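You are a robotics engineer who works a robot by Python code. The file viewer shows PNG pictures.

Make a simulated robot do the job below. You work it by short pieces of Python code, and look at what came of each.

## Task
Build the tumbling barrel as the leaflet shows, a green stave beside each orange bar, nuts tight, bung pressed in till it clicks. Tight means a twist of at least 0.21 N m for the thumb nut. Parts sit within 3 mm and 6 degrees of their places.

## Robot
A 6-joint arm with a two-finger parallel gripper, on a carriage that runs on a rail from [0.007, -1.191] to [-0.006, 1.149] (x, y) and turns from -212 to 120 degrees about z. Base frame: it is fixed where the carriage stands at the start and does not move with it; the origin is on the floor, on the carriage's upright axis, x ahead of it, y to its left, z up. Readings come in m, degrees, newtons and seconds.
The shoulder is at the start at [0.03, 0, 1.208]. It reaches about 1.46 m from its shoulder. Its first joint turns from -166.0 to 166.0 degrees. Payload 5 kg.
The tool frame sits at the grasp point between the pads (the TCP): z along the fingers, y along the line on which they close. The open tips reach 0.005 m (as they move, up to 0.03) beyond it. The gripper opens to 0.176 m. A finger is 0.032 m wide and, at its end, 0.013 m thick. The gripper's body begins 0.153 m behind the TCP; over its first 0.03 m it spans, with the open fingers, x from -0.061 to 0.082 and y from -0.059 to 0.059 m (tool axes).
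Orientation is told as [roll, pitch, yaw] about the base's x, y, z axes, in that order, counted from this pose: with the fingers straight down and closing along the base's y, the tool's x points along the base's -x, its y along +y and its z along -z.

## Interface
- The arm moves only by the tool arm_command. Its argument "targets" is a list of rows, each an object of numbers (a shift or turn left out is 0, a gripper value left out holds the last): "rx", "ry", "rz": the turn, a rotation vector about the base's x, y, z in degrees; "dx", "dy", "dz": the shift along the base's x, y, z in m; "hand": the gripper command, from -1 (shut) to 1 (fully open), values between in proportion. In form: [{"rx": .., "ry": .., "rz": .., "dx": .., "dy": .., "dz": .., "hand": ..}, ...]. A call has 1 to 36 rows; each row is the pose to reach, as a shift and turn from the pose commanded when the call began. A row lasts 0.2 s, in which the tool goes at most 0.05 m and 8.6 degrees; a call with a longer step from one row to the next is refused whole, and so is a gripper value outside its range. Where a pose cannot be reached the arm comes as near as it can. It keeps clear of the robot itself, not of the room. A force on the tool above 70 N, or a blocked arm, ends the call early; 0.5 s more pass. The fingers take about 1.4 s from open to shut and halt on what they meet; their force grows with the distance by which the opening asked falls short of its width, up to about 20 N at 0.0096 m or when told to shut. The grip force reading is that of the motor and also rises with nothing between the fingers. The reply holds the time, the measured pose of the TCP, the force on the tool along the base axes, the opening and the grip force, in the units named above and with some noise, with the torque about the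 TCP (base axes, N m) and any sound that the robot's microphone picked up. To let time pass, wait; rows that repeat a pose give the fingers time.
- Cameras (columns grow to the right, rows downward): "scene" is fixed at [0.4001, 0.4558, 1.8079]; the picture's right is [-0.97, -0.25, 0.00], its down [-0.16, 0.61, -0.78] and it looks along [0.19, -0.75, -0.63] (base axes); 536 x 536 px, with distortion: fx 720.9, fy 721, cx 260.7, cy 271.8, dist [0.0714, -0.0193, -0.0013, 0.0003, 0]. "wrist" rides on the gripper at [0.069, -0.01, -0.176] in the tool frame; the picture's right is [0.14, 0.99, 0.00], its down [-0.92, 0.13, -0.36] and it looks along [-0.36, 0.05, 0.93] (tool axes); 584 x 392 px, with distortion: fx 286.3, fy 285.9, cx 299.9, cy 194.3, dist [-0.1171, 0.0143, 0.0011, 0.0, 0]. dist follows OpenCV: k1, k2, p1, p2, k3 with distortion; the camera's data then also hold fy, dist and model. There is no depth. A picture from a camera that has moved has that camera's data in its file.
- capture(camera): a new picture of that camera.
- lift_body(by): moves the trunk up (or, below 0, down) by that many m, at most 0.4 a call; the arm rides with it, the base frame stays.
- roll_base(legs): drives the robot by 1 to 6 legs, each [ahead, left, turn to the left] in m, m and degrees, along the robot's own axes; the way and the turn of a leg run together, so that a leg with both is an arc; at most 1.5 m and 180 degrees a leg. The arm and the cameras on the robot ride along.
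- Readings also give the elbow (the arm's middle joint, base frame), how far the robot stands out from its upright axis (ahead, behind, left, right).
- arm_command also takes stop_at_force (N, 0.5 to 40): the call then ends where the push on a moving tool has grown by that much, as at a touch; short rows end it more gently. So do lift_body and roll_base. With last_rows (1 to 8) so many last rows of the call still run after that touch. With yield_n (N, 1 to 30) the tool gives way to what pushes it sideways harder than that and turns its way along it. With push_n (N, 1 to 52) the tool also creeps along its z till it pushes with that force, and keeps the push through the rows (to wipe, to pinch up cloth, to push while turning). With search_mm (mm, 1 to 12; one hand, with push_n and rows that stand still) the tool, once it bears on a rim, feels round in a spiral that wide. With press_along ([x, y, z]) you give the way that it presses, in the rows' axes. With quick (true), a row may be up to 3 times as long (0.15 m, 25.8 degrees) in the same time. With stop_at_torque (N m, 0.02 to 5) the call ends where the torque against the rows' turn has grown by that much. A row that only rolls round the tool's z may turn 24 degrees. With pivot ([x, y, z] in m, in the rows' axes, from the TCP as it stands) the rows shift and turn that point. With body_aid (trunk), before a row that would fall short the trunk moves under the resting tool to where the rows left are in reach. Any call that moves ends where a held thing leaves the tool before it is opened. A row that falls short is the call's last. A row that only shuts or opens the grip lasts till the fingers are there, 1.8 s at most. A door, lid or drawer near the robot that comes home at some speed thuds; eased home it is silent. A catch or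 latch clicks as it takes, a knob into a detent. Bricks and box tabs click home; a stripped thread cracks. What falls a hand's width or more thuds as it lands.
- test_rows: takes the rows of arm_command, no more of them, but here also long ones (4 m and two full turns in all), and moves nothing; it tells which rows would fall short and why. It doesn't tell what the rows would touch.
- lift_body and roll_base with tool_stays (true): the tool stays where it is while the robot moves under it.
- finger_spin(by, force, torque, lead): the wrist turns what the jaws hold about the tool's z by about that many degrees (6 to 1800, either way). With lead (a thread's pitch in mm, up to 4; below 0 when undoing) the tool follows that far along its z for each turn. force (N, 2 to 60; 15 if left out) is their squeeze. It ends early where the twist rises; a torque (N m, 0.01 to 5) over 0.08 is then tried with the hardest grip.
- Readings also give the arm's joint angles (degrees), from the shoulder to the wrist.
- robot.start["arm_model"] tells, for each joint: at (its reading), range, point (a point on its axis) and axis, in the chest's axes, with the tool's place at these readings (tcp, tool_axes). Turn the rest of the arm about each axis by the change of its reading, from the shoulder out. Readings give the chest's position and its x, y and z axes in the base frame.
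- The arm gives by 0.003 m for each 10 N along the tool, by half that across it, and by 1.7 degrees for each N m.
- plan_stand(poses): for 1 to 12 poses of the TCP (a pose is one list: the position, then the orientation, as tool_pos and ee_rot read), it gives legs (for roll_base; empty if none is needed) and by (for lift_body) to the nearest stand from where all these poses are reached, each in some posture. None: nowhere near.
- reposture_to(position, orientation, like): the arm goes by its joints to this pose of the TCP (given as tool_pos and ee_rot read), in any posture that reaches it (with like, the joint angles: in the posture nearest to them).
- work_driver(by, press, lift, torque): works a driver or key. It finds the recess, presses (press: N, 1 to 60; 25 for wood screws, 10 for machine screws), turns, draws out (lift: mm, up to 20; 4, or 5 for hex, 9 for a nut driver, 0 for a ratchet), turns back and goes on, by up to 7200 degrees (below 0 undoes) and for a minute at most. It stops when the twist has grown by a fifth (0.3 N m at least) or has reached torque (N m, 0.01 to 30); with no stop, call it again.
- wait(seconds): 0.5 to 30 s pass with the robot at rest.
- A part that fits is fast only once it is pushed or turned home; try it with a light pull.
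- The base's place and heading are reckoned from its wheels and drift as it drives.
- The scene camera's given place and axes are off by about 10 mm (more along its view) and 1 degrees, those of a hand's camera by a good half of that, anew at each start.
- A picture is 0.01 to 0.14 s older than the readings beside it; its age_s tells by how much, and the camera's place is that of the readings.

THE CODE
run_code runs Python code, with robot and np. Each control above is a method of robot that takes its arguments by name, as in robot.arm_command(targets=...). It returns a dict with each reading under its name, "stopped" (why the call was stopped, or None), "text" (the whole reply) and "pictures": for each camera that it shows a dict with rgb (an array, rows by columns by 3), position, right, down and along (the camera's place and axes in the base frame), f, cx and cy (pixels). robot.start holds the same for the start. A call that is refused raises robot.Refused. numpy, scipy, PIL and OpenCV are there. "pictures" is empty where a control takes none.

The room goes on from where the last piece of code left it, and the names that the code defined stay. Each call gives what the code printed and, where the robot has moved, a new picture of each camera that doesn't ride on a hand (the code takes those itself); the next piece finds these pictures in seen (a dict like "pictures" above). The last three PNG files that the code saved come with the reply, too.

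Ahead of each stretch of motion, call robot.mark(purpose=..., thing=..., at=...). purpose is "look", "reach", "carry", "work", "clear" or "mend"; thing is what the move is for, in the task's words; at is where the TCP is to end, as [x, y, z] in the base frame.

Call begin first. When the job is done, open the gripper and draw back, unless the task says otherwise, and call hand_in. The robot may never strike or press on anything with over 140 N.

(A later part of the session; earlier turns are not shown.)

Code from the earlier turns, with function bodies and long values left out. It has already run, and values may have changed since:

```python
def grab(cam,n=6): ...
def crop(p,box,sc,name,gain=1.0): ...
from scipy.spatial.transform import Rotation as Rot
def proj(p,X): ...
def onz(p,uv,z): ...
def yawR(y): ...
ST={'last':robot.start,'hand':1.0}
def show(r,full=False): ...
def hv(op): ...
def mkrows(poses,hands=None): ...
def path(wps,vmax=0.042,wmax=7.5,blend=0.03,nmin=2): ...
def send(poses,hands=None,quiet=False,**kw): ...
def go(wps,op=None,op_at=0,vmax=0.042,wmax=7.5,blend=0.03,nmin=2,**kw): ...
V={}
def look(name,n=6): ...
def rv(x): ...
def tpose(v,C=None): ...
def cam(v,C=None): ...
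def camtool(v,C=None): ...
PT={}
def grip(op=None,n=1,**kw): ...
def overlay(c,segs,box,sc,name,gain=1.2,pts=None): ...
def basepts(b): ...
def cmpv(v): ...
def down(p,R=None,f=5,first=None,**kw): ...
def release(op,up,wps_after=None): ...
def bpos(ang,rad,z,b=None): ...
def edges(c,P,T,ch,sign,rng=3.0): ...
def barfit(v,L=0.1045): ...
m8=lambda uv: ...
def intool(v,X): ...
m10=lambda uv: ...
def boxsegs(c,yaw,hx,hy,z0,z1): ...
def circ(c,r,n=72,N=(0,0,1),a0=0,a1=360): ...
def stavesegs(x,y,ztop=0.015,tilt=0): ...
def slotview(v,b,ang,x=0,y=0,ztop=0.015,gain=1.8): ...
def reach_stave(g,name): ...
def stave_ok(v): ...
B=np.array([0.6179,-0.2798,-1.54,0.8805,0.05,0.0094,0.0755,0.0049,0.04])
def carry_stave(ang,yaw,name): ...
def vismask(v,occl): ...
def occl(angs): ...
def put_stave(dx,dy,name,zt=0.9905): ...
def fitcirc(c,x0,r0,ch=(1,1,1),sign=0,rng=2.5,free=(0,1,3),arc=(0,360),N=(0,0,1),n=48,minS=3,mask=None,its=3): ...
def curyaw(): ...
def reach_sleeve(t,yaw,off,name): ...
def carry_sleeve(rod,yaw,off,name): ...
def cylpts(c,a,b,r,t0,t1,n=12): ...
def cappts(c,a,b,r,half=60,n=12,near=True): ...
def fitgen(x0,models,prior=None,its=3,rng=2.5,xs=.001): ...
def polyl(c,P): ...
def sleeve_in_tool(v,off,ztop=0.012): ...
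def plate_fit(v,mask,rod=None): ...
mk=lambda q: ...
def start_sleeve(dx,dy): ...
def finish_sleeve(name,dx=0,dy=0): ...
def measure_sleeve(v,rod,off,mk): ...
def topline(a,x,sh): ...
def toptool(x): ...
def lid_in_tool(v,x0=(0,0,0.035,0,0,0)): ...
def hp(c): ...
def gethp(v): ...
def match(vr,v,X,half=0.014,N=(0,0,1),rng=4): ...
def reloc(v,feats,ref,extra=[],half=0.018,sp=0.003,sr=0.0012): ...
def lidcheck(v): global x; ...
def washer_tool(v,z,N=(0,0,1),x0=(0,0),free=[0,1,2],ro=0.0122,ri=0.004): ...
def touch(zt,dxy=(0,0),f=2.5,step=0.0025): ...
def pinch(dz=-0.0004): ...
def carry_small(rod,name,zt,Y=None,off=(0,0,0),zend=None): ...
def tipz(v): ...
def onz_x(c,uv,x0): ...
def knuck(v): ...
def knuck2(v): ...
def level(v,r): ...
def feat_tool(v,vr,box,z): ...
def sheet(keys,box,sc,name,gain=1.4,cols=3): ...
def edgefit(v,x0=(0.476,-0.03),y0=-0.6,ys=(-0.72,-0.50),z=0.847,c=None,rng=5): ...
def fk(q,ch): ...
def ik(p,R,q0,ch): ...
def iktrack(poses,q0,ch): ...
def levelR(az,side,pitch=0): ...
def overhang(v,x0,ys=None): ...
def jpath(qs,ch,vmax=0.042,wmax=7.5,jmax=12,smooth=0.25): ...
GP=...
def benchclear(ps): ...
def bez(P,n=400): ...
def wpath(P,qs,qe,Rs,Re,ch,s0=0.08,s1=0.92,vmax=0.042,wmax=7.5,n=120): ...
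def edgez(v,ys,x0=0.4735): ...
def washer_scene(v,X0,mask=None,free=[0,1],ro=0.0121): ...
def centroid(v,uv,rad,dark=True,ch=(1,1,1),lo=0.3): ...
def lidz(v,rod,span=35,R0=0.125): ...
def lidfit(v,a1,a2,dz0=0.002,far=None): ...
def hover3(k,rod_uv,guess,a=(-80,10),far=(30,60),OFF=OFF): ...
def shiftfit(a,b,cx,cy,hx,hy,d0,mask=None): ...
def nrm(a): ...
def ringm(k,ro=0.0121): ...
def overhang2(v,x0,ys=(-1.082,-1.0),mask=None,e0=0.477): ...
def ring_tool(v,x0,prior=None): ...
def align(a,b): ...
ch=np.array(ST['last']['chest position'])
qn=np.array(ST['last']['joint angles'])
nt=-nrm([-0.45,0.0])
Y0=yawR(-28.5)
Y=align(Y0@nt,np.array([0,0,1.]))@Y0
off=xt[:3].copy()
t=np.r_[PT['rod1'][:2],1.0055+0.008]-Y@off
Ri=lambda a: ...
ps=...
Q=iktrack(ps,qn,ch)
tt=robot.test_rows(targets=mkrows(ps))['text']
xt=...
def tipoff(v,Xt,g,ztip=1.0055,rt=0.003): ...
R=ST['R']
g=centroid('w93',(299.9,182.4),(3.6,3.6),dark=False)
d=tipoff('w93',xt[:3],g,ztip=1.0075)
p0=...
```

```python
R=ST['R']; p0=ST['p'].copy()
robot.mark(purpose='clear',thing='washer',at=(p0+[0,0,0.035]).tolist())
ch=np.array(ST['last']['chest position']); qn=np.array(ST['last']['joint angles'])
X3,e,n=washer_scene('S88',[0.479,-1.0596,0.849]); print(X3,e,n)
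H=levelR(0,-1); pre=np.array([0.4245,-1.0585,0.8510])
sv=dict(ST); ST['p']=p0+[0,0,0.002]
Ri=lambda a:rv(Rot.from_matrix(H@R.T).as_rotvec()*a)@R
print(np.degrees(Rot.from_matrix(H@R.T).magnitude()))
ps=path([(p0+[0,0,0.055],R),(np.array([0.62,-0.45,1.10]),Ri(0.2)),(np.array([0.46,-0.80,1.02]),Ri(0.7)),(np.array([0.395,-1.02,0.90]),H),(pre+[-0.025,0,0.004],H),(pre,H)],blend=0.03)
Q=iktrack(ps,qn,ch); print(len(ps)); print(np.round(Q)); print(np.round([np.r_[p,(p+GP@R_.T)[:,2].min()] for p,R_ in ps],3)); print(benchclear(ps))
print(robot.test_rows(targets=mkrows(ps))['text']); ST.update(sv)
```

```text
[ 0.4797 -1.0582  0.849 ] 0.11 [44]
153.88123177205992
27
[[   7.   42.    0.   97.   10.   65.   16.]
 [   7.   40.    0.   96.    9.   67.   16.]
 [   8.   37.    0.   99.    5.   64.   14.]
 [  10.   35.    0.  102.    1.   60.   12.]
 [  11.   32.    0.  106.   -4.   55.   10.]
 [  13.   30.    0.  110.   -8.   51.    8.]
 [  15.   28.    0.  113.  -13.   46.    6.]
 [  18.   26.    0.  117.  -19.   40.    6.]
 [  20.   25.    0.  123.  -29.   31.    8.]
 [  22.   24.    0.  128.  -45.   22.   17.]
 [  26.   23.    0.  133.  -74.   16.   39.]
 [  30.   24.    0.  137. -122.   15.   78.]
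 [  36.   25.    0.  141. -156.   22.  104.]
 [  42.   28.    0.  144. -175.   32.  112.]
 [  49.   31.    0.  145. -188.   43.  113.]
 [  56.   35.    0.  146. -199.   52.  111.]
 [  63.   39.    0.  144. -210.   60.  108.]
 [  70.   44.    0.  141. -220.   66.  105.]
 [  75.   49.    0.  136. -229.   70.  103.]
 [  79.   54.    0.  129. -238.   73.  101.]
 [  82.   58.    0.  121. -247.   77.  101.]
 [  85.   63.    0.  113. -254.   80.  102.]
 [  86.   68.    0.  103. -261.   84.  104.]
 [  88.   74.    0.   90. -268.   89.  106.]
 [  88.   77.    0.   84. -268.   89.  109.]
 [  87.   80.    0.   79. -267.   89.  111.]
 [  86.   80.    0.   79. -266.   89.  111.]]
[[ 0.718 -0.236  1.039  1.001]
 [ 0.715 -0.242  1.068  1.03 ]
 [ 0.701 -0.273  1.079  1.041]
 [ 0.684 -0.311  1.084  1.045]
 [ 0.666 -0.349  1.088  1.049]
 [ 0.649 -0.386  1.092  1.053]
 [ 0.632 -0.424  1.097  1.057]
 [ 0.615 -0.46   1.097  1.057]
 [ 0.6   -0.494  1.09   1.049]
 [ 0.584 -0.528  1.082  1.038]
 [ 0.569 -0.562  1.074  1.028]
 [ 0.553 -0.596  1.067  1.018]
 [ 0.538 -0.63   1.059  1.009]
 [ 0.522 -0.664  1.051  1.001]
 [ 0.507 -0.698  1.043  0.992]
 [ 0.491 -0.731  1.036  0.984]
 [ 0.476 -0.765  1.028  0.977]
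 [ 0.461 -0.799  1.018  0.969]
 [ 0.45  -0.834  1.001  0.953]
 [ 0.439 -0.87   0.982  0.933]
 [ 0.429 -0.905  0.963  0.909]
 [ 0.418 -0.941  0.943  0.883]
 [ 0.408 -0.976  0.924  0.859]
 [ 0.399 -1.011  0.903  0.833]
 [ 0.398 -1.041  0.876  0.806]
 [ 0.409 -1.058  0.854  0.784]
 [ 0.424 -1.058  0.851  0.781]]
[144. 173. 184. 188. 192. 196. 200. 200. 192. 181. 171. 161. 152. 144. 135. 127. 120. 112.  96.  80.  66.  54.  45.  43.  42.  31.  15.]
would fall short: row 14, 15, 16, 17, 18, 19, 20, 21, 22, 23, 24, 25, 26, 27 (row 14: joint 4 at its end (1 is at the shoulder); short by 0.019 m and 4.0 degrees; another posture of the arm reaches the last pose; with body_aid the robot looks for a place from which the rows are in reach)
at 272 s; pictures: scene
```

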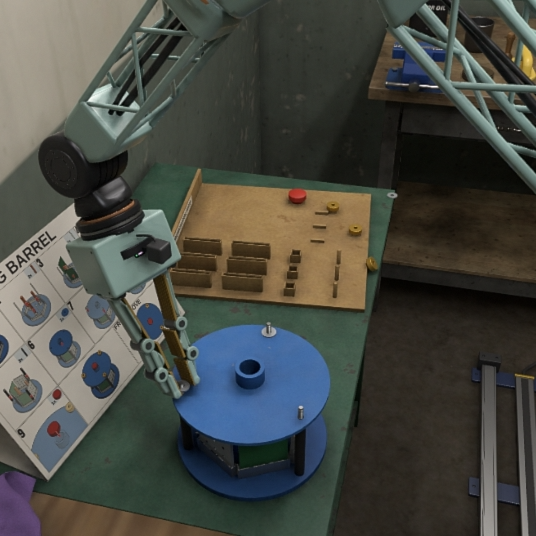

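```python
H=levelR(0,1); pa=p0+[0,0,0.002]
qa,_=ik(pa,R,qn,ch); qe,e=ik(pre,H,[87,80,0,79,94,89,-69],ch); print(qe,e)
P=bez([pa,pa+[0,0.02,0.16],[0.66,-0.55,1.12],[0.45,-1.0,1.12],[0.35,-1.075,0.95],[0.37,-1.0585,0.851],pre])
sv=dict(ST); ST['p']=pa
ps,Q=wpath(P,qa,qe,R,H,ch,s0=0.06,s1=0.80)
print(len(ps)); print(np.round(Q)); print(np.round([np.r_[p,(p+GP@R_.T)[:,2].min()] for p,R_ in ps],3)); print(benchclear(ps))
tt=robot.test_rows(targets=mkrows(ps))['text']; print(tt); ST.update(sv)
```

```text
[ 85.9749  80.303    0.      78.7936  93.771   88.562  -69.1439] 1.4432899320127035e-13
27
[[  7.  42.   0.  97.  10.  63.  15.]
 [  9.  38.   0.  98.  11.  64.  14.]
 [ 13.  37.   0.  99.  15.  65.  10.]
 [ 19.  36.   0. 100.  20.  66.   5.]
 [ 24.  36.   0. 100.  24.  68.   1.]
 [ 29.  36.   0. 101.  27.  68.  -2.]
 [ 35.  37.   0. 101.  31.  70.  -6.]
 [ 39.  37.   0. 102.  33.  70.  -8.]
 [ 44.  38.   0. 102.  36.  71. -11.]
 [ 49.  39.   0. 101.  39.  72. -14.]
 [ 52.  40.   0. 101.  41.  73. -16.]
 [ 56.  42.   0. 101.  44.  74. -19.]
 [ 60.  43.   0. 100.  47.  74. -22.]
 [ 64.  45.   0.  99.  50.  75. -25.]
 [ 67.  47.   0.  98.  53.  76. -28.]
 [ 70.  49.   0.  97.  55.  77. -31.]
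 [ 74.  52.   0.  95.  59.  78. -34.]
 [ 76.  54.   0.  94.  62.  79. -37.]
 [ 79.  57.   0.  92.  66.  80. -41.]
 [ 81.  59.   0.  91.  69.  81. -44.]
 [ 84.  62.   0.  89.  74.  82. -49.]
 [ 86.  66.   0.  88.  78.  84. -54.]
 [ 87.  69.   0.  87.  83.  85. -58.]
 [ 88.  73.   0.  86.  90.  87. -65.]
 [ 88.  77.   0.  84.  94.  89. -69.]
 [ 87.  80.   0.  80.  94.  89. -69.]
 [ 86.  80.   0.  79.  94.  89. -69.]]
[[ 0.718 -0.235  1.038  1.001]
 [ 0.714 -0.248  1.071  1.032]
 [ 0.705 -0.281  1.094  1.052]
 [ 0.695 -0.319  1.106  1.063]
 [ 0.683 -0.359  1.113  1.068]
 [ 0.67  -0.399  1.117  1.07 ]
 [ 0.657 -0.438  1.118  1.07 ]
 [ 0.644 -0.478  1.117  1.068]
 [ 0.629 -0.517  1.115  1.065]
 [ 0.615 -0.556  1.112  1.062]
 [ 0.6   -0.595  1.108  1.057]
 [ 0.585 -0.633  1.102  1.051]
 [ 0.569 -0.671  1.096  1.045]
 [ 0.553 -0.709  1.089  1.038]
 [ 0.537 -0.747  1.08   1.029]
 [ 0.52  -0.784  1.07   1.02 ]
 [ 0.503 -0.82   1.059  1.009]
 [ 0.486 -0.856  1.047  0.997]
 [ 0.469 -0.891  1.032  0.984]
 [ 0.452 -0.926  1.016  0.967]
 [ 0.435 -0.959  0.997  0.944]
 [ 0.418 -0.99   0.974  0.916]
 [ 0.404 -1.017  0.949  0.886]
 [ 0.394 -1.039  0.921  0.853]
 [ 0.391 -1.055  0.885  0.814]
 [ 0.409 -1.059  0.855  0.785]
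 [ 0.424 -1.058  0.851  0.781]]
[144. 175. 195. 206. 211. 213. 213. 211. 208. 205. 200. 194. 188. 181. 172. 163. 152. 140. 127. 112.  95.  79.  64.  54.  48.  31.  16.]
every row is in reach
at 272 s; pictures: scene
```

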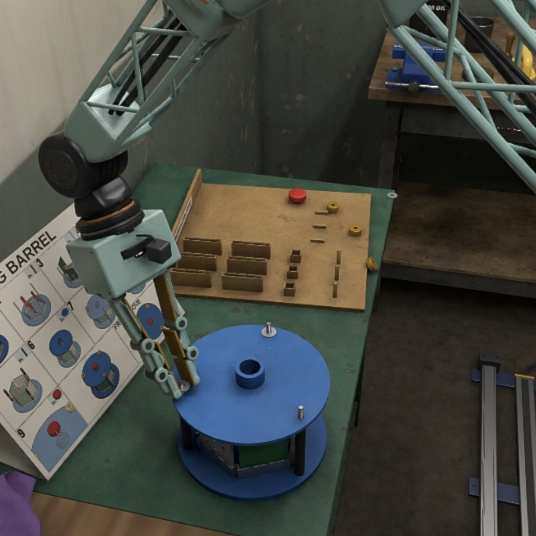

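```python
r=send([(p0+[0,0,0.001],R),(pa,R)],[hv(0.031)]*2); look('w95',6); crop(V['w95'],(270,152,332,214),10,'c.png',1.1)
robot.mark(purpose='reach',thing='washer',at=[0.4465,-1.0585,0.851])
r=send(ps,[None]*6+[hv(0.014)]*(len(ps)-6)); look('w96',8); V['S96']=grab('scene',10)
crop(V['w96'],(250,110,350,230),8,'a.png',1.5); sheet(['S96'],(160,170,440,430),4,'b.png',1.1,cols=1)
```

```text
t 272.7 pos [0.7187, -0.236, 1.023] rot [-0.1, 24.3, -28.6] F [0.6, -0.1, 0.1] T [0.0, -0.03, 0.01] open 0.0315 ff 0.0 J [7.1, 42.7, 0.0, 96.7, 9.8, 63.7, 15.5] stop None
    {"joints allow a turn about the tool's z of": [150.0, -180.0]}
    err mm [ 0.6 -0.4  1.3]
t 278.6 pos [0.4247, -1.058, 0.8548] rot [90.1, -0.1, -89.9] F [0.8, 0.0, -0.4] T [-0.02, -0.01, -0.04] open 0.014 ff 0.0 J [86.1, 80.0, 0.0, 78.7, 93.6, 88.7, -68.9] stop None
    {"joints allow a turn about the tool's z of": [240.0, -100.0]}
    err mm [0.2 0.5 3.8]
at 279 s; pictures: scene, c.png, a.png, b.png
```

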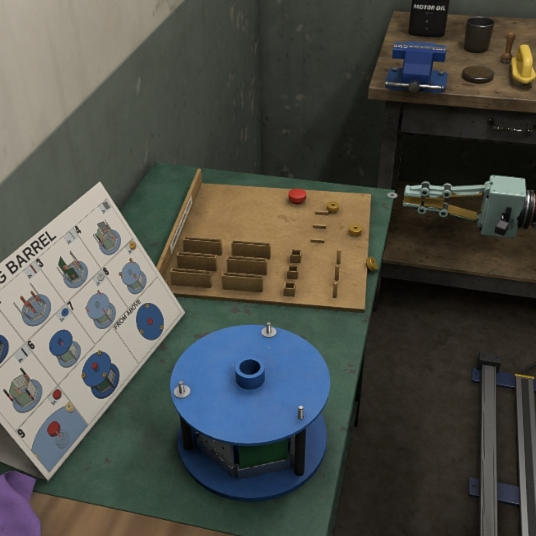

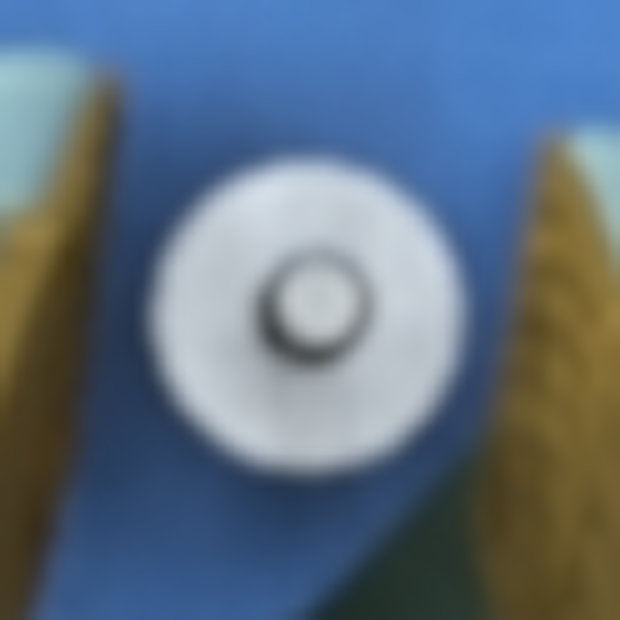

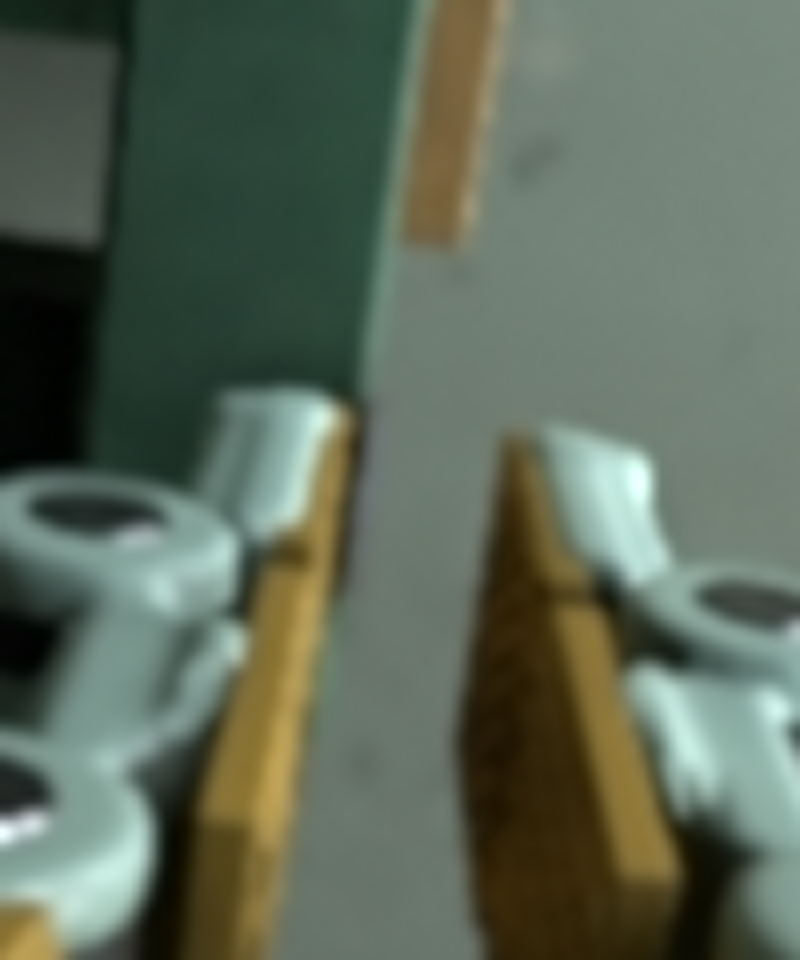

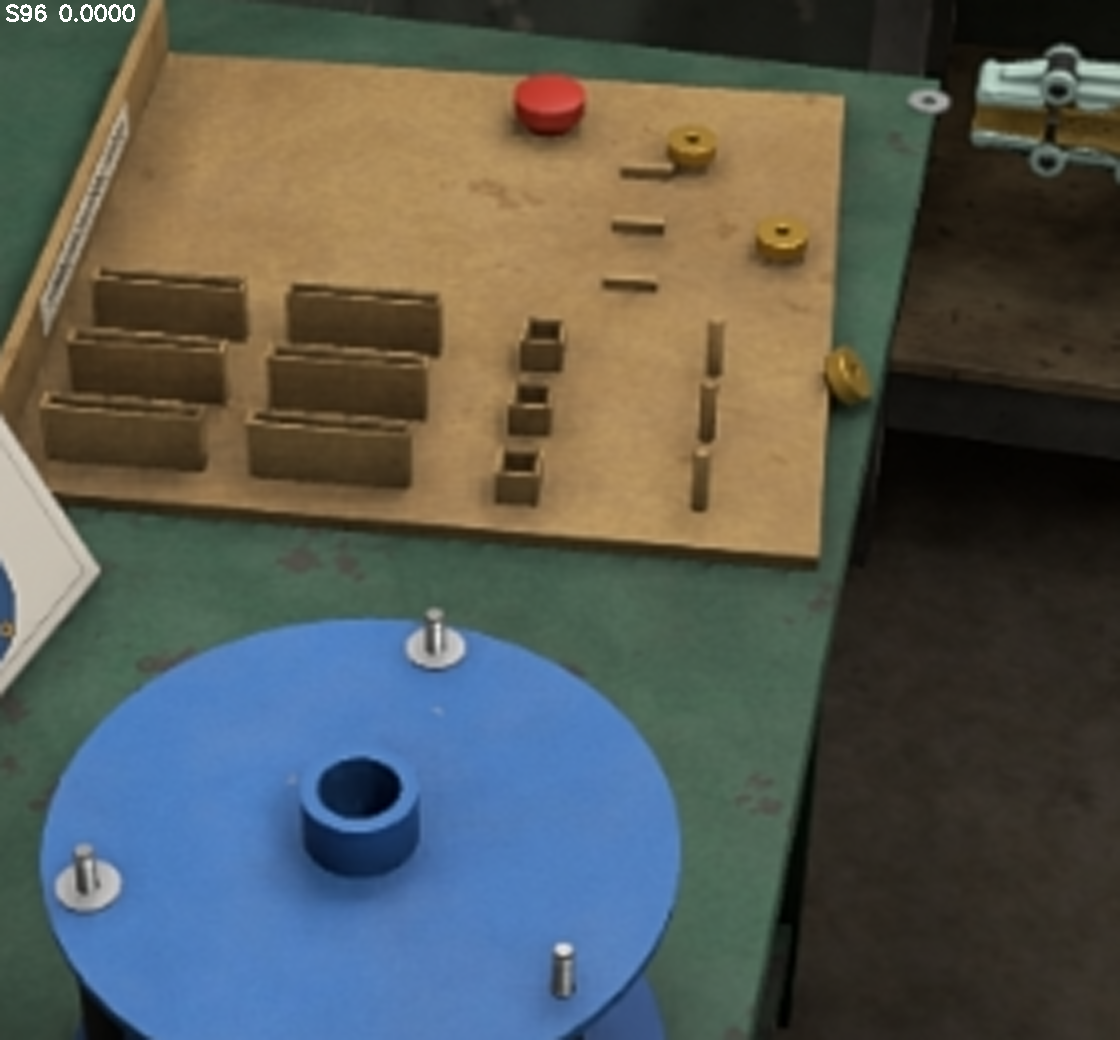

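```python
x,e,n,fn=edgez('w96',(-1.04,-0.98),x0=0.4752); tp,tR=tpose('w96'); print(x,e,n,tp,'bench below mid-plane',(tp[2]-(x[0]+x[1]*(-1.058+1.01)))*1e3)
Wg=np.array([0.4797,-1.0582,x[0]+x[1]*(-0.048)+0.001]); print(intool('w96',Wg))
overlay(cam('w96'),[fn(x)[0],circ(Wg,0.012)[0]],(270,115,330,205),11,'a.png',1.6); crop(V['w96'],(270,115,330,205),11,'b.png',1.6)
```

```text
[ 0.8482 -0.0012] 0.01 [80] [ 0.4247 -1.0578  0.8551] bench below mid-plane 6.762060905999623
[-0.0007 -0.0057  0.055 ]
at 279 s; pictures: a.png, b.png
```

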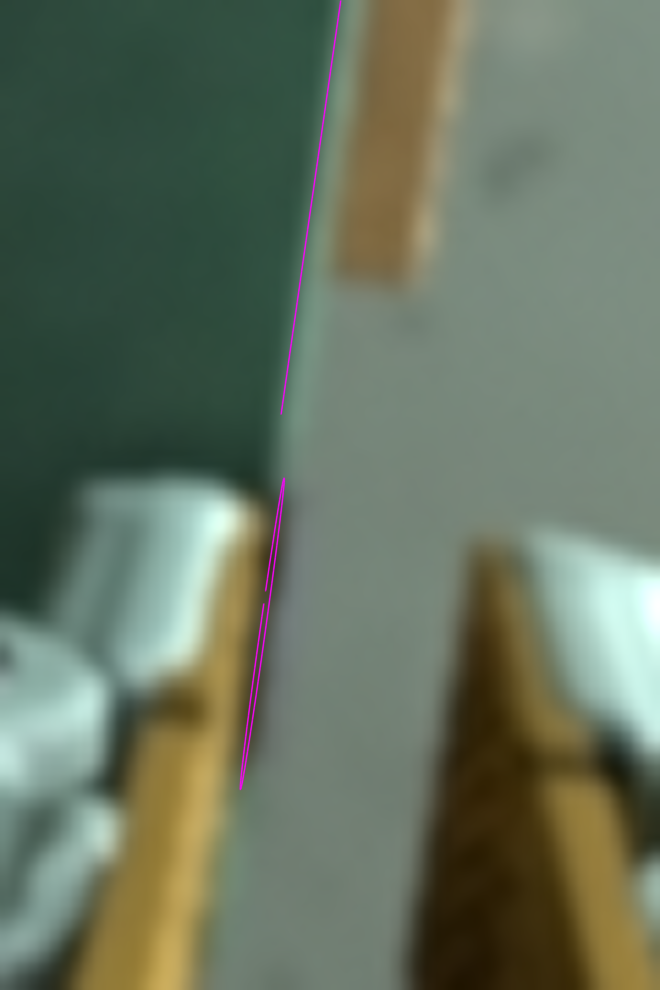

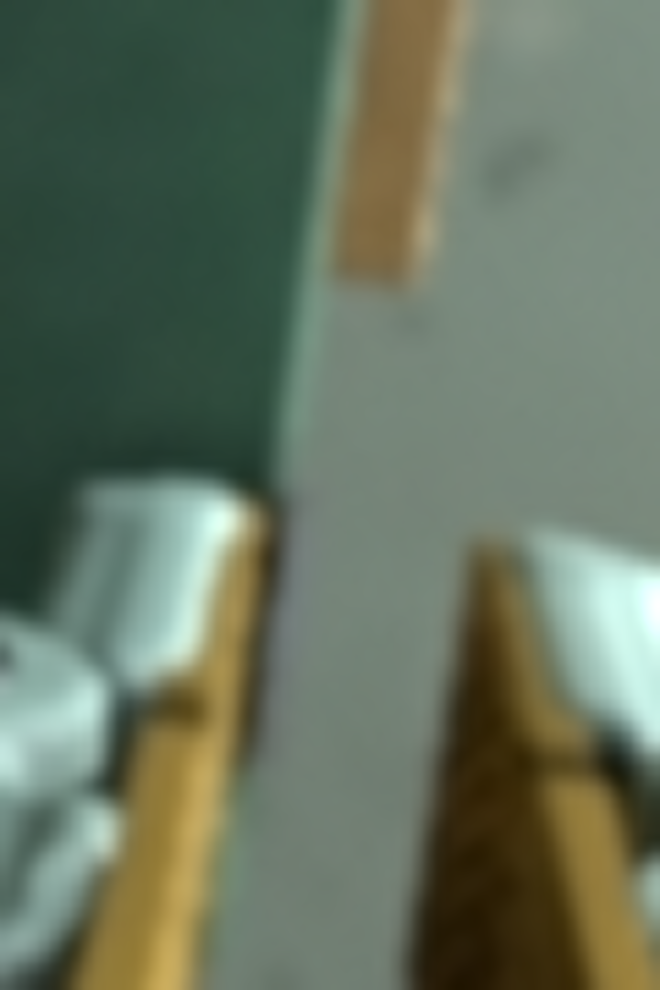

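```python
R=ST['R']; p0=ST['p'].copy()
r=send([(p0+[0.002,-0.0002,-0.002],R),(p0+[0.006,-0.0004,-0.004],R),(p0+[0.010,-0.0004,-0.0045],R)]); look('w97',8)
x,e,n,fn=edgez('w97',(-1.035,-0.98),x0=0.4752); tp,tR=tpose('w97'); h=(tp[2]-(x[0]+x[1]*(-0.05)))*1e3; print(x,e,n,tp,'bench below mid-plane',h)
if 0<h<4.5:
    p0=ST['p'].copy(); dz=(2.3-h)*1e-3
    r=send([(p0+[a,0,dz],R) for a in (0.003,0.006,0.009,0.0105,0.012,0.013,0.014,0.015)],stop_at_force=2.5); look('w98',8); V['S98']=grab('scene',10)
    x,e,n,fn=edgez('w98',(-1.03,-0.98),x0=0.4752); tp,tR=tpose('w98'); h=(tp[2]-(x[0]+x[1]*(-0.053)))*1e3; print(x,e,n,tp,'bench below mid-plane',h)
    crop(V['w98'],(270,115,330,205),11,'b.png',1.6); sheet(['S96','S98'],(375,175,425,215),16,'a.png',1.2,cols=2)
```

```text
t 279.7 pos [0.4347, -1.0582, 0.848] rot [90.0, 0.0, -89.9] F [-0.4, 0.2, 0.1] T [0.01, -0.01, -0.03] open 0.014 ff 0.0 J [85.4, 80.5, 0.0, 78.3, 94.2, 88.4, -68.9] stop None
    {"joints allow a turn about the tool's z of": [240.0, -100.0]}
    err mm [0.2 0.7 1.5]
[0.849  0.0013] 0.0 [80] [ 0.4337 -1.0573  0.8493] bench below mid-plane 0.38680410331992654
t 281.8 pos [0.4477, -1.0597, 0.8499] rot [90.0, 0.0, -89.9] F [0.5, 0.3, -0.3] T [0.02, -0.02, 0.0] open 0.014 ff 0.0 J [84.5, 80.5, 0.0, 78.0, 95.0, 88.0, -68.6] stop stopped in row 8: the force on the tool changed by as much as was asked; the commanded pose now lies on the row's line, as far along as the tool got
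    {"joints allow a turn about the tool's z of": [240.0, -100.0], 'stopped in row 8': "the force on the tool changed by as much as was asked; the commanded pose now lies on the row's line, as far along as the tool got"}
    err mm [0. 0. 0.]
[0.8481 0.001 ] 0.0 [80] [ 0.4476 -1.059   0.8499] bench below mid-plane 1.8167777281383746
at 282 s; pictures: scene, b.png, a.png
```

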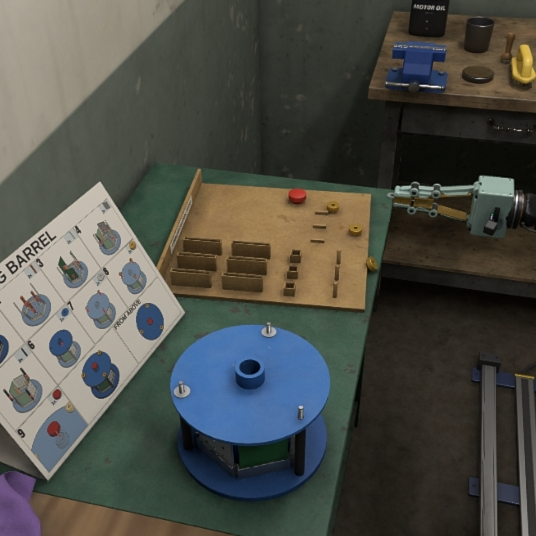

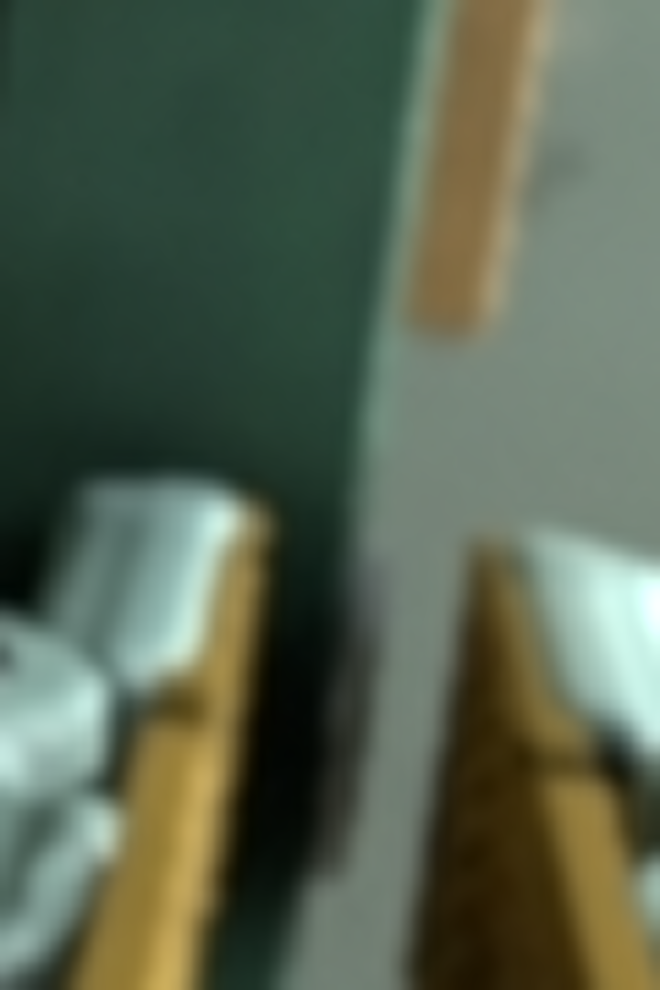

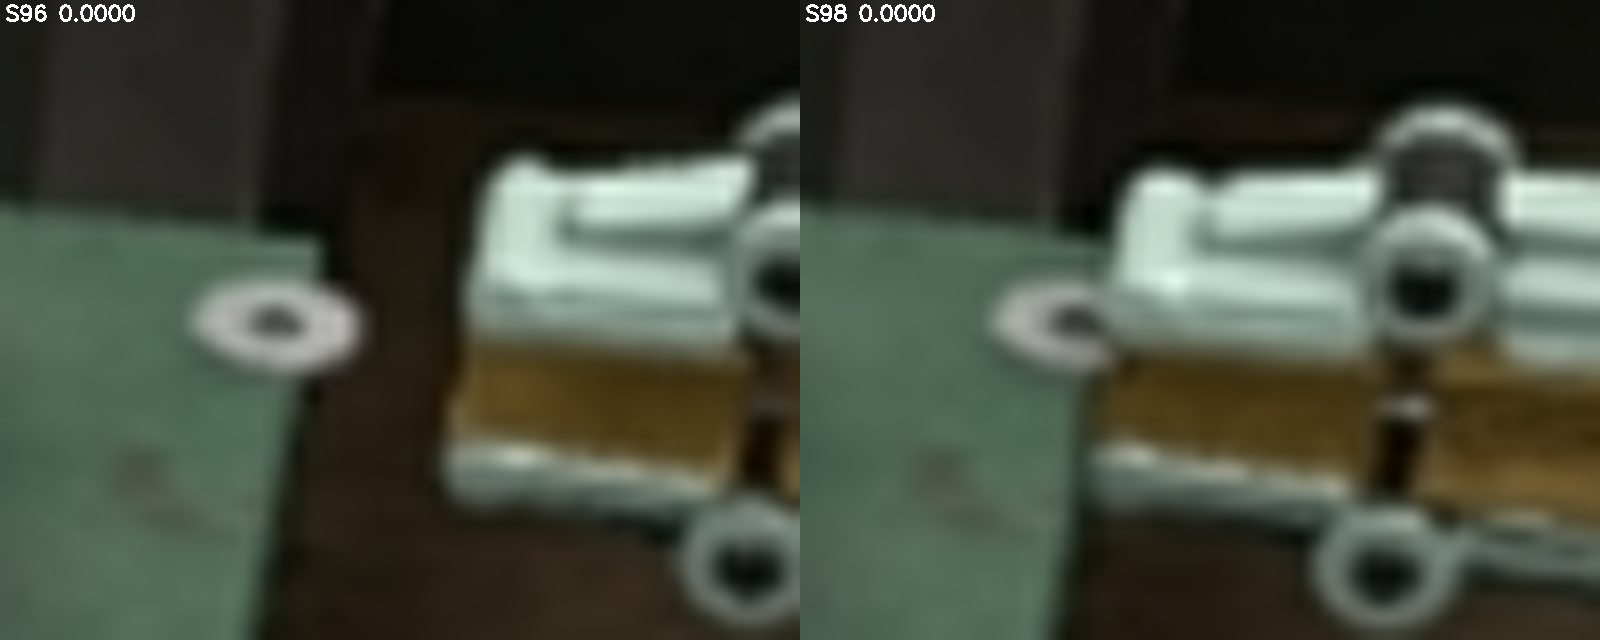

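```python
r=grip(); look('w99',6); V['S99']=grab('scene',10); sheet(['S98','S99'],(375,175,425,215),16,'a.png',1.2,cols=2)
X,e,n=washer_scene('S99',[0.4797,-1.0582,0.849],mask=lambda q:q[:,0]<393.5); print(X,e,n,washer_scene('S96',[0.4797,-1.0582,0.849],mask=lambda q:q[:,0]<393.5)); print('in tool',intool('w99',X),ST['R'].T@(X-np.array(r['tool_pos'])))
ch=np.array(r['chest position']); qn=np.array(r['joint angles']); p0=ST['p'].copy(); H=ST['R']
ps=path([(p0+[0,0,0.035],H),(p0+[0.012,0.03,0.10],H),(np.array([0.455,-0.85,1.02]),H),(np.array([0.445,-0.645,1.035]),H)],blend=0.02)
Q=iktrack(ps,qn,ch); print(len(ps)); print(np.round(Q[[0,5,-1]])); print(robot.test_rows(targets=mkrows(ps))['text'])
for yc in (0.17,0.22,0.27):
    c2=ch+[0,yc+0.2022,0]; q,e=ik(np.array([0.495,-0.225,1.0]),H,Q[-1],c2); print(yc,np.round(q),np.round(fk(q,c2)[2][[3,5]],3))
```

```text
t 282.6 pos [0.4482, -1.0602, 0.8509] rot [90.1, 0.0, -89.9] F [-0.7, 0.2, 2.5] T [-0.03, -0.04, -0.02] open 0.002 ff 14.1 J [84.5, 80.5, 0.0, 78.0, 95.0, 88.1, -68.6] stop None
    {'mean force': [-0.04, 0.62, 1.05], "joints allow a turn about the tool's z of": [240.0, -100.0]}
    err mm [ 0.5 -0.5  1. ]
[ 0.4798 -1.0604  0.849 ] 0.18 [24] (array([ 0.4795, -1.0576,  0.849 ]), 0.12, [23])
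in tool [-0.0023 -0.0031  0.0333] [-0.0002 -0.0019  0.0316]
14
[[  84.   79.    0.   79.   95.   88.  -69.]
 [  83.   65.    0.  105.   97.   89.  -80.]
 [  80.   61.    0.  142.  100.   94. -112.]]
every row is in reach
0.17 [  72.   66.    0.  144.  106.   99. -119.] [[ 0.224 -0.412  1.429]
 [ 0.162 -0.225  1.   ]]
0.22 [  74.   64.    0.  139.  105.   96. -112.] [[ 0.202 -0.361  1.451]
 [ 0.162 -0.225  1.   ]]
0.27 [  75.   63.    0.  133.  104.   94. -106.] [[ 0.184 -0.31   1.464]
 [ 0.162 -0.225  1.   ]]
at 283 s; pictures: scene, a.png
```

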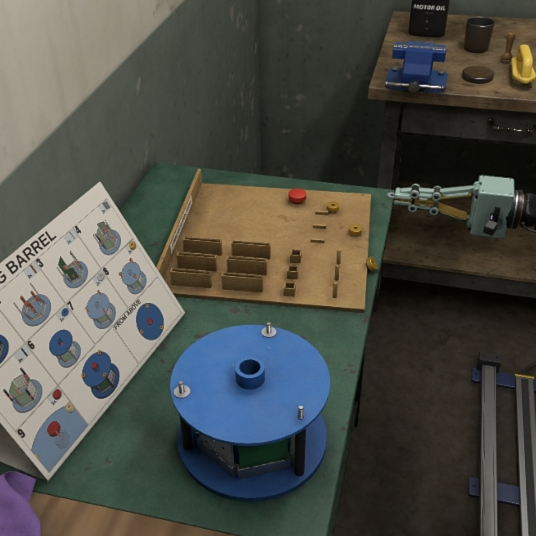

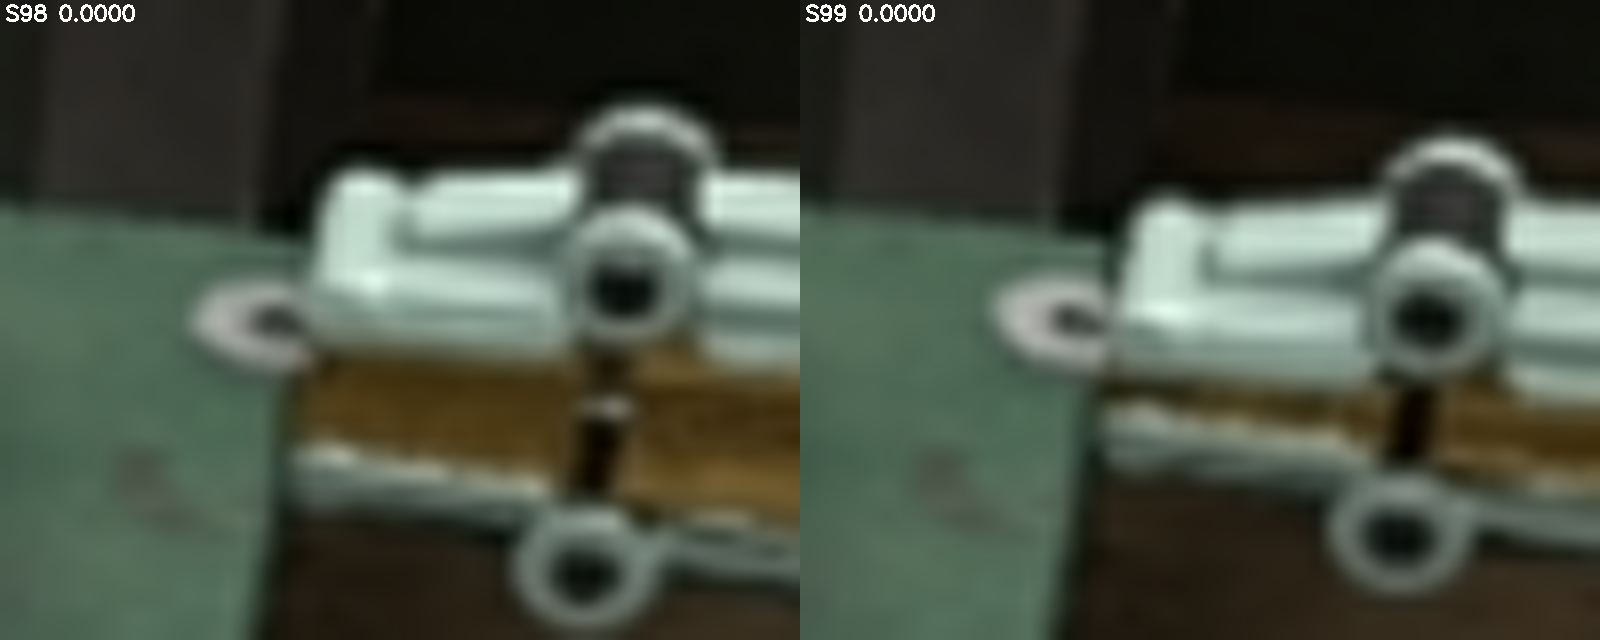

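```python
robot.mark(purpose='carry',thing='washer',at=[0.497,-0.225,1.003])
ps=[(p0+[0,0,0.002],H)]+path([(p0+[0,0,0.035],H),(p0+[0.015,0.03,0.10],H),(np.array([0.47,-0.86,1.02]),H),(np.array([0.47,-0.67,1.04]),H)],blend=0.02)
r=send(ps)
if r['stopped'] is None and r['opening']>0.0012:
    r=robot.roll_base(legs=[[0,0.445,0]]); show(r); ST['last']=r; print(r['robot x, y, heading'])
    ST['p']=np.array(r['tool_pos']); ST['R']=H
    look('w100',8); V['S100']=grab('scene',10); crop(V['w100'],(0,0,584,392),2,'a.png',1.1); crop(V['S100'],(280,370,350,430),12,'b.png',1.1)
```

```text
t 285.9 pos [0.4711, -0.6684, 1.0402] rot [89.9, 0.0, -89.9] F [-0.2, 0.1, -0.7] T [0.01, -0.02, 0.04] open 0.002 ff 13.6 J [77.2, 59.1, 0.0, 138.8, 102.1, 93.9, -107.5] stop None
    {"joints allow a turn about the tool's z of": [280.0, -60.0]}
    err mm [1.1 1.6 0.2]
t 288.9 pos [0.4696, -0.2126, 1.0401] rot [90.2, 0.0, -89.6] F [0.4, 0.6, 0.3] T [0.01, 0.0, -0.01] open 0.002 ff 13.9 J [77.2, 59.3, 0.0, 138.7, 102.1, 94.0, -107.5] stop None
[-0.0028, 0.2532, 0.2]
at 289 s; pictures: scene, a.png, b.png
```

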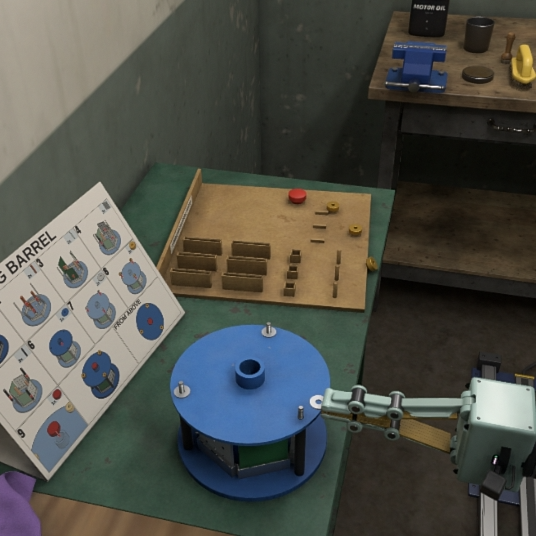

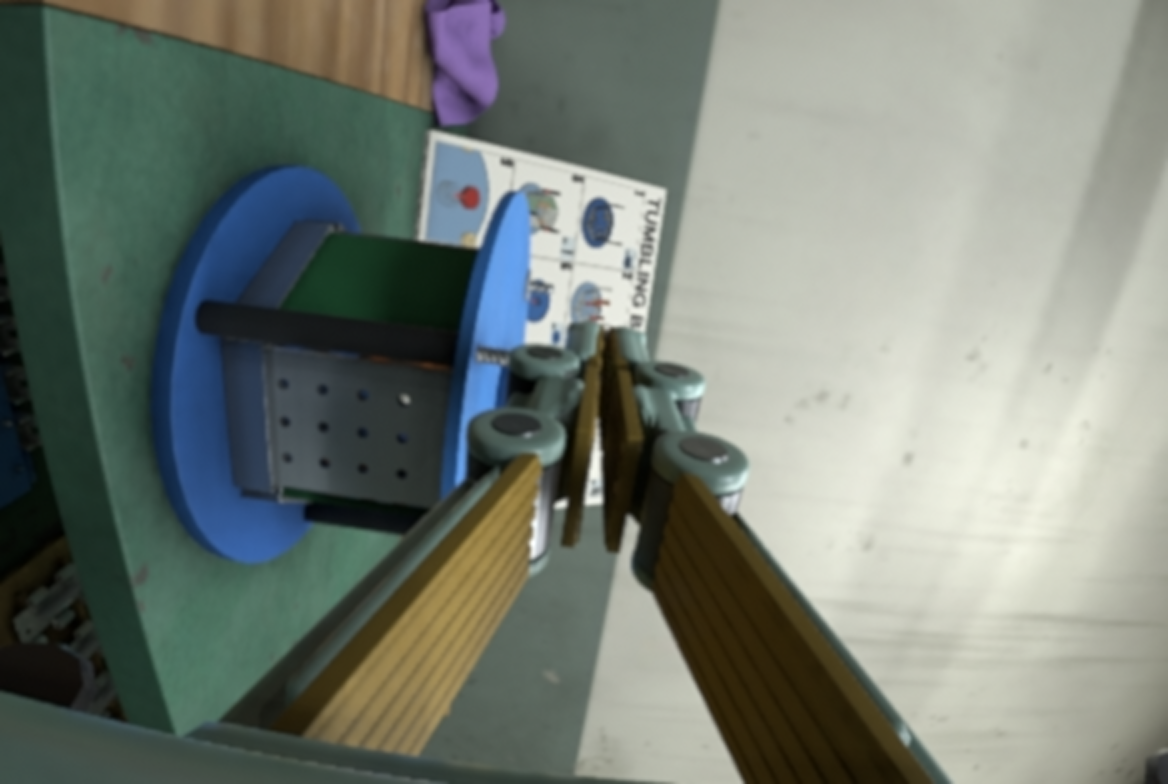

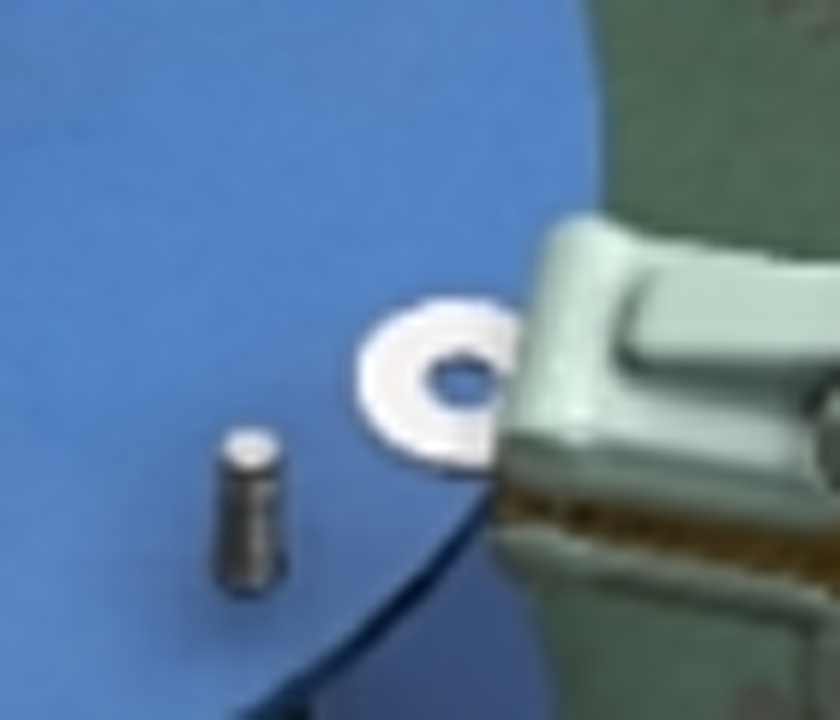

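```python
def lidfit2(v,arcs,x0,pr=0.004):
    c=cam(v); tp,tR=tpose(v); Bc=np.array([B[0],B[1],0.985])
    def mk(a,b,C=Bc,r=0.1205):
        def fn(x):
            P,T=circ(C,r,50,(0,0,1),a,b); return (P-tp)@rv(x[3:]).T+tp+x[:3],T
        return fn
    ms=[(c,mk(a,b),chn,0,8) for a,b,chn in arcs]
    def sl(x):
        Cc=np.array(c['position'])-x[:3]; d=PT['rod2'][:2]-Cc[:2]; d/=np.linalg.norm(d); s=np.array([-d[1],d[0],0]); z=np.linspace(0.90,0.972,12)
        P=np.vstack([np.c_[np.tile(PT['rod2'][:2],(12,1)),z]+k*0.008*s for k in (1,-1)]); return (P-tp)@rv(x[3:]).T+tp+x[:3],np.tile([0,0,1.],(24,1))
    ms.append((c,sl,(0,1,0.5),0,5))
    x,e,n=fitgen(np.r_[x0,0,0,0],ms,prior=lambda y:np.r_[(y[:2]-x0[:2])/pr,y[3:]/0.002]*0.5,rng=2.5,its=4)
    return x,e,n,[mk(0,360),sl]
x,e,n,fns=lidfit2('w100',[(85,135,(0,0.5,1)),(160,195,(0,0.5,1)),(30,70,(-1,0,1))],np.array([0,0,0.002])); print(x[:3]*1e3,np.degrees(x[3:]),e,n)
P=fns[1](x)[0]; overlay(cam('w100'),[fns[0](x)[0],P[:12],P[12:]],(90,85,290,265),5,'a.png',1.3,pts=np.array([PT['rod2']])+x[:3])
tp,tR=tpose('w100'); OFF3=np.array([0,0,0.0325]); zw=(tp+tR@OFF3)[2]-x[2]; cS=cam('S100')
ur2=centroid('S100',(300.4,407),(3.4,2.6),dark=False); Xr=onz(cS,ur2,1.0055)[0]; print(ur2,Xr,PT['rod2'])
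for dz in (0,0.001,0.002):
    X,e,n=washer_scene('S100',onz(cS,np.array([318.3,401.3]),zw+dz)[0],mask=lambda q:q[:,0]<320); print(dz,X,e,n,'in tool',tR.T@(X+x[:3]-tp))
overlay(cS,[circ(X,0.012)[0],circ(X,0.0042)[0]],(295,385,335,420),20,'b.png',1.0)
# washer's side position in the hand from the edge-on view before the pinch
ct=camtool('w98')
for zt in (0.0315,0.033):
  print([np.round(proj(ct,circ([xx,0,zt],0.012,72,(0,0.9999,0.001))[0])[:,1][[0]],1) for xx in (0,)], [ (xx,np.round(proj(ct,np.array([[xx+0.012*np.cos(a),0,zt+0.012*np.sin(a)] for a in np.linspace(0,6.283,100)]))[:,1].min(),1),np.round(proj(ct,np.array([[xx+0.012*np.cos(a),0,zt+0.012*np.sin(a)] for a in np.linspace(0,6.283,100)]))[:,1].max(),1)) for xx in (-0.001,0,0.001,0.002)])
```

```text
[-0.028   1.813   4.8268] [0.1284 0.1151 0.0308] 0.16 [49, 36, 50, 19]
[300.3875 406.747 ] [ 0.5291 -0.2256  1.0055] [ 0.5292 -0.225   1.0055]
0 [ 0.5025 -0.2138  1.0371] 0.1 [27] in tool [-0.0008  0.      0.0323]
0.001 [ 0.5023 -0.2129  1.0381] 0.1 [27] in tool [0.0001 0.001  0.0322]
0.002 [ 0.5021 -0.2121  1.0391] 0.09 [27] in tool [0.001 0.002 0.032]
[array([166.4])] [(-0.001, np.float64(167.0), np.float64(198.1)), (0, np.float64(165.8), np.float64(196.9)), (0.001, np.float64(164.5), np.float64(195.7)), (0.002, np.float64(163.2), np.float64(194.5))]
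[array([165.8])] [(-0.001, np.float64(166.5), np.float64(197.4)), (0, np.float64(165.2), np.float64(196.2)), (0.001, np.float64(164.0), np.float64(195.0)), (0.002, np.float64(162.7), np.float64(193.8))]
at 289 s; pictures: a.png, b.png
```

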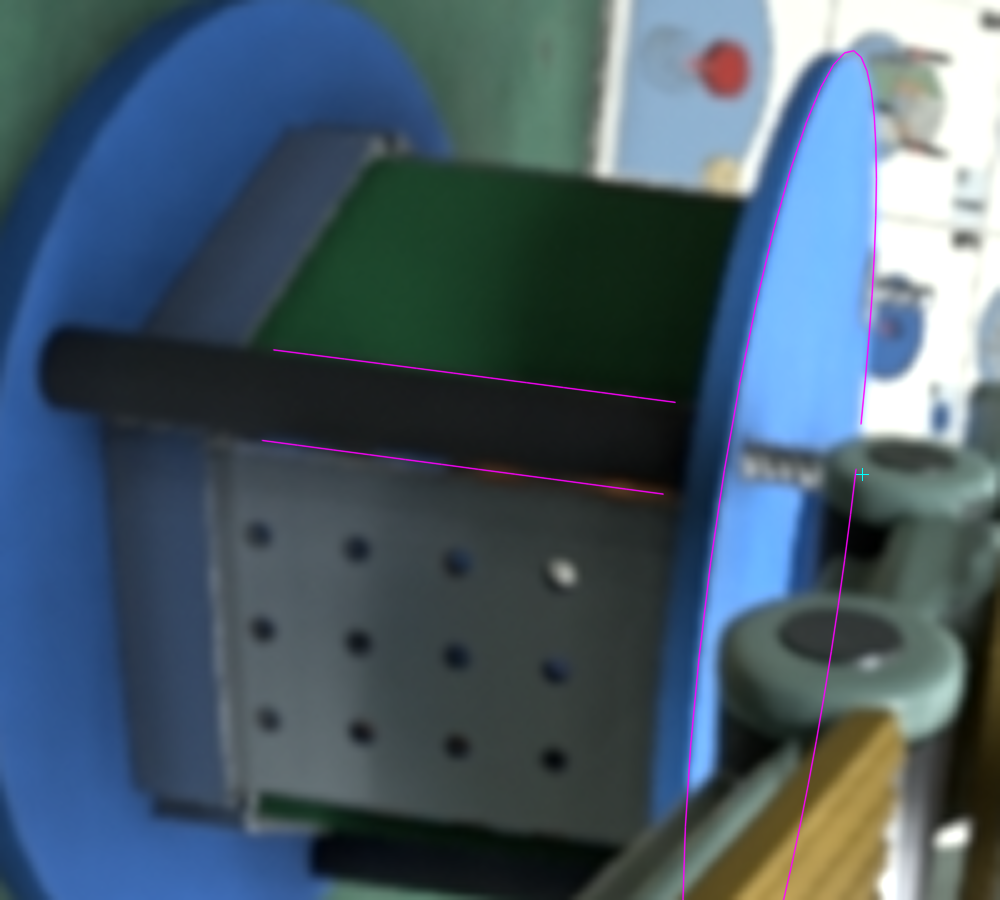

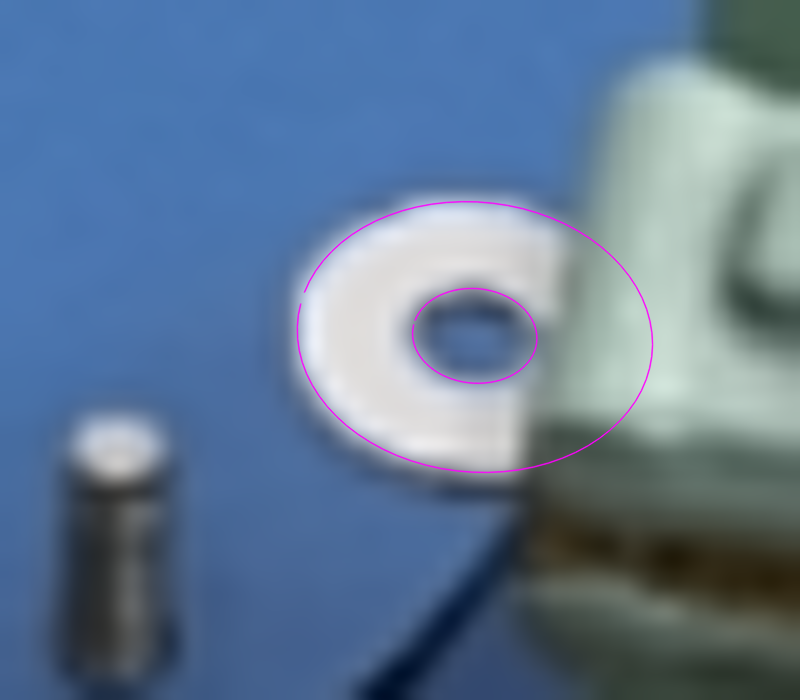

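```python
R=ST['R']; p0=ST['p'].copy(); d=np.array([0.0269,-0.0128,-0.0275]); xl=x.copy()
r=go([(p0+d*[0.9,0.9,0.55],R),(p0+d,R)],vmax=0.012,blend=0.006)
def hover2(k):
    look('w'+k,8); V['S'+k]=grab('scene',10)
    x,e,n,fns=lidfit2('w'+k,[(85,125,(0,0.5,1)),(25,65,(-1,0,1))],xl[:3],pr=0.0015); tp,tR=tpose('w'+k); zw=(tp+tR@OFF3)[2]-x[2]+0.0015; cS=cam('S'+k)
    kin=tp+tR@np.array([0.0006,0,0.0321])-x[:3]; kin[2]=zw
    X,e2,n2=washer_scene('S'+k,kin,mask=lambda q:q[:,0]<proj(cS,kin)[0,0]+1.5)
    print('fit',x[:3]*1e3,e,n,'top over tip',(zw-1.0055)*1e3,'rod-washer: scene',(Xr-X)[:2]*1e3,e2,n2,'kin',(PT['rod2']-kin)[:2]*1e3)
    overlay(cS,[circ(X,0.012)[0],circ(X,0.0042)[0]],(283,388,323,428),18,'b.png',1.0); crop(V['S'+k],(283,388,323,428),18,'c.png',1.0)
    P=fns[1](x)[0]; overlay(cam('w'+k),[fns[0](x)[0],P[:12],P[12:]],(130,85,330,265),4,'a.png',1.3,pts=np.array([PT['rod2']])+x[:3])
    return Xr-X
dd=hover2('101')
```

```text
t 290.3 pos [0.4974, -0.2264, 1.0124] rot [90.2, 0.0, -89.6] F [0.6, -0.1, -0.1] T [-0.01, -0.03, -0.03] open 0.002 ff 13.4 J [74.5, 61.9, 0.0, 135.2, 104.7, 94.7, -106.5] stop None
    {"joints allow a turn about the tool's z of": [270.0, -60.0]}
    err mm [ 0.9 -1.  -0.2]
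fit [ 2.8929 -0.2287  2.4759] 0.11 [50, 50, 18] top over tip 6.613560405225316 rod-washer: scene [ 0.2333 -0.4715] 0.1 [30] kin [ 4.2881 -0.363 ]
at 290 s; pictures: scene, b.png, c.png, a.png
```

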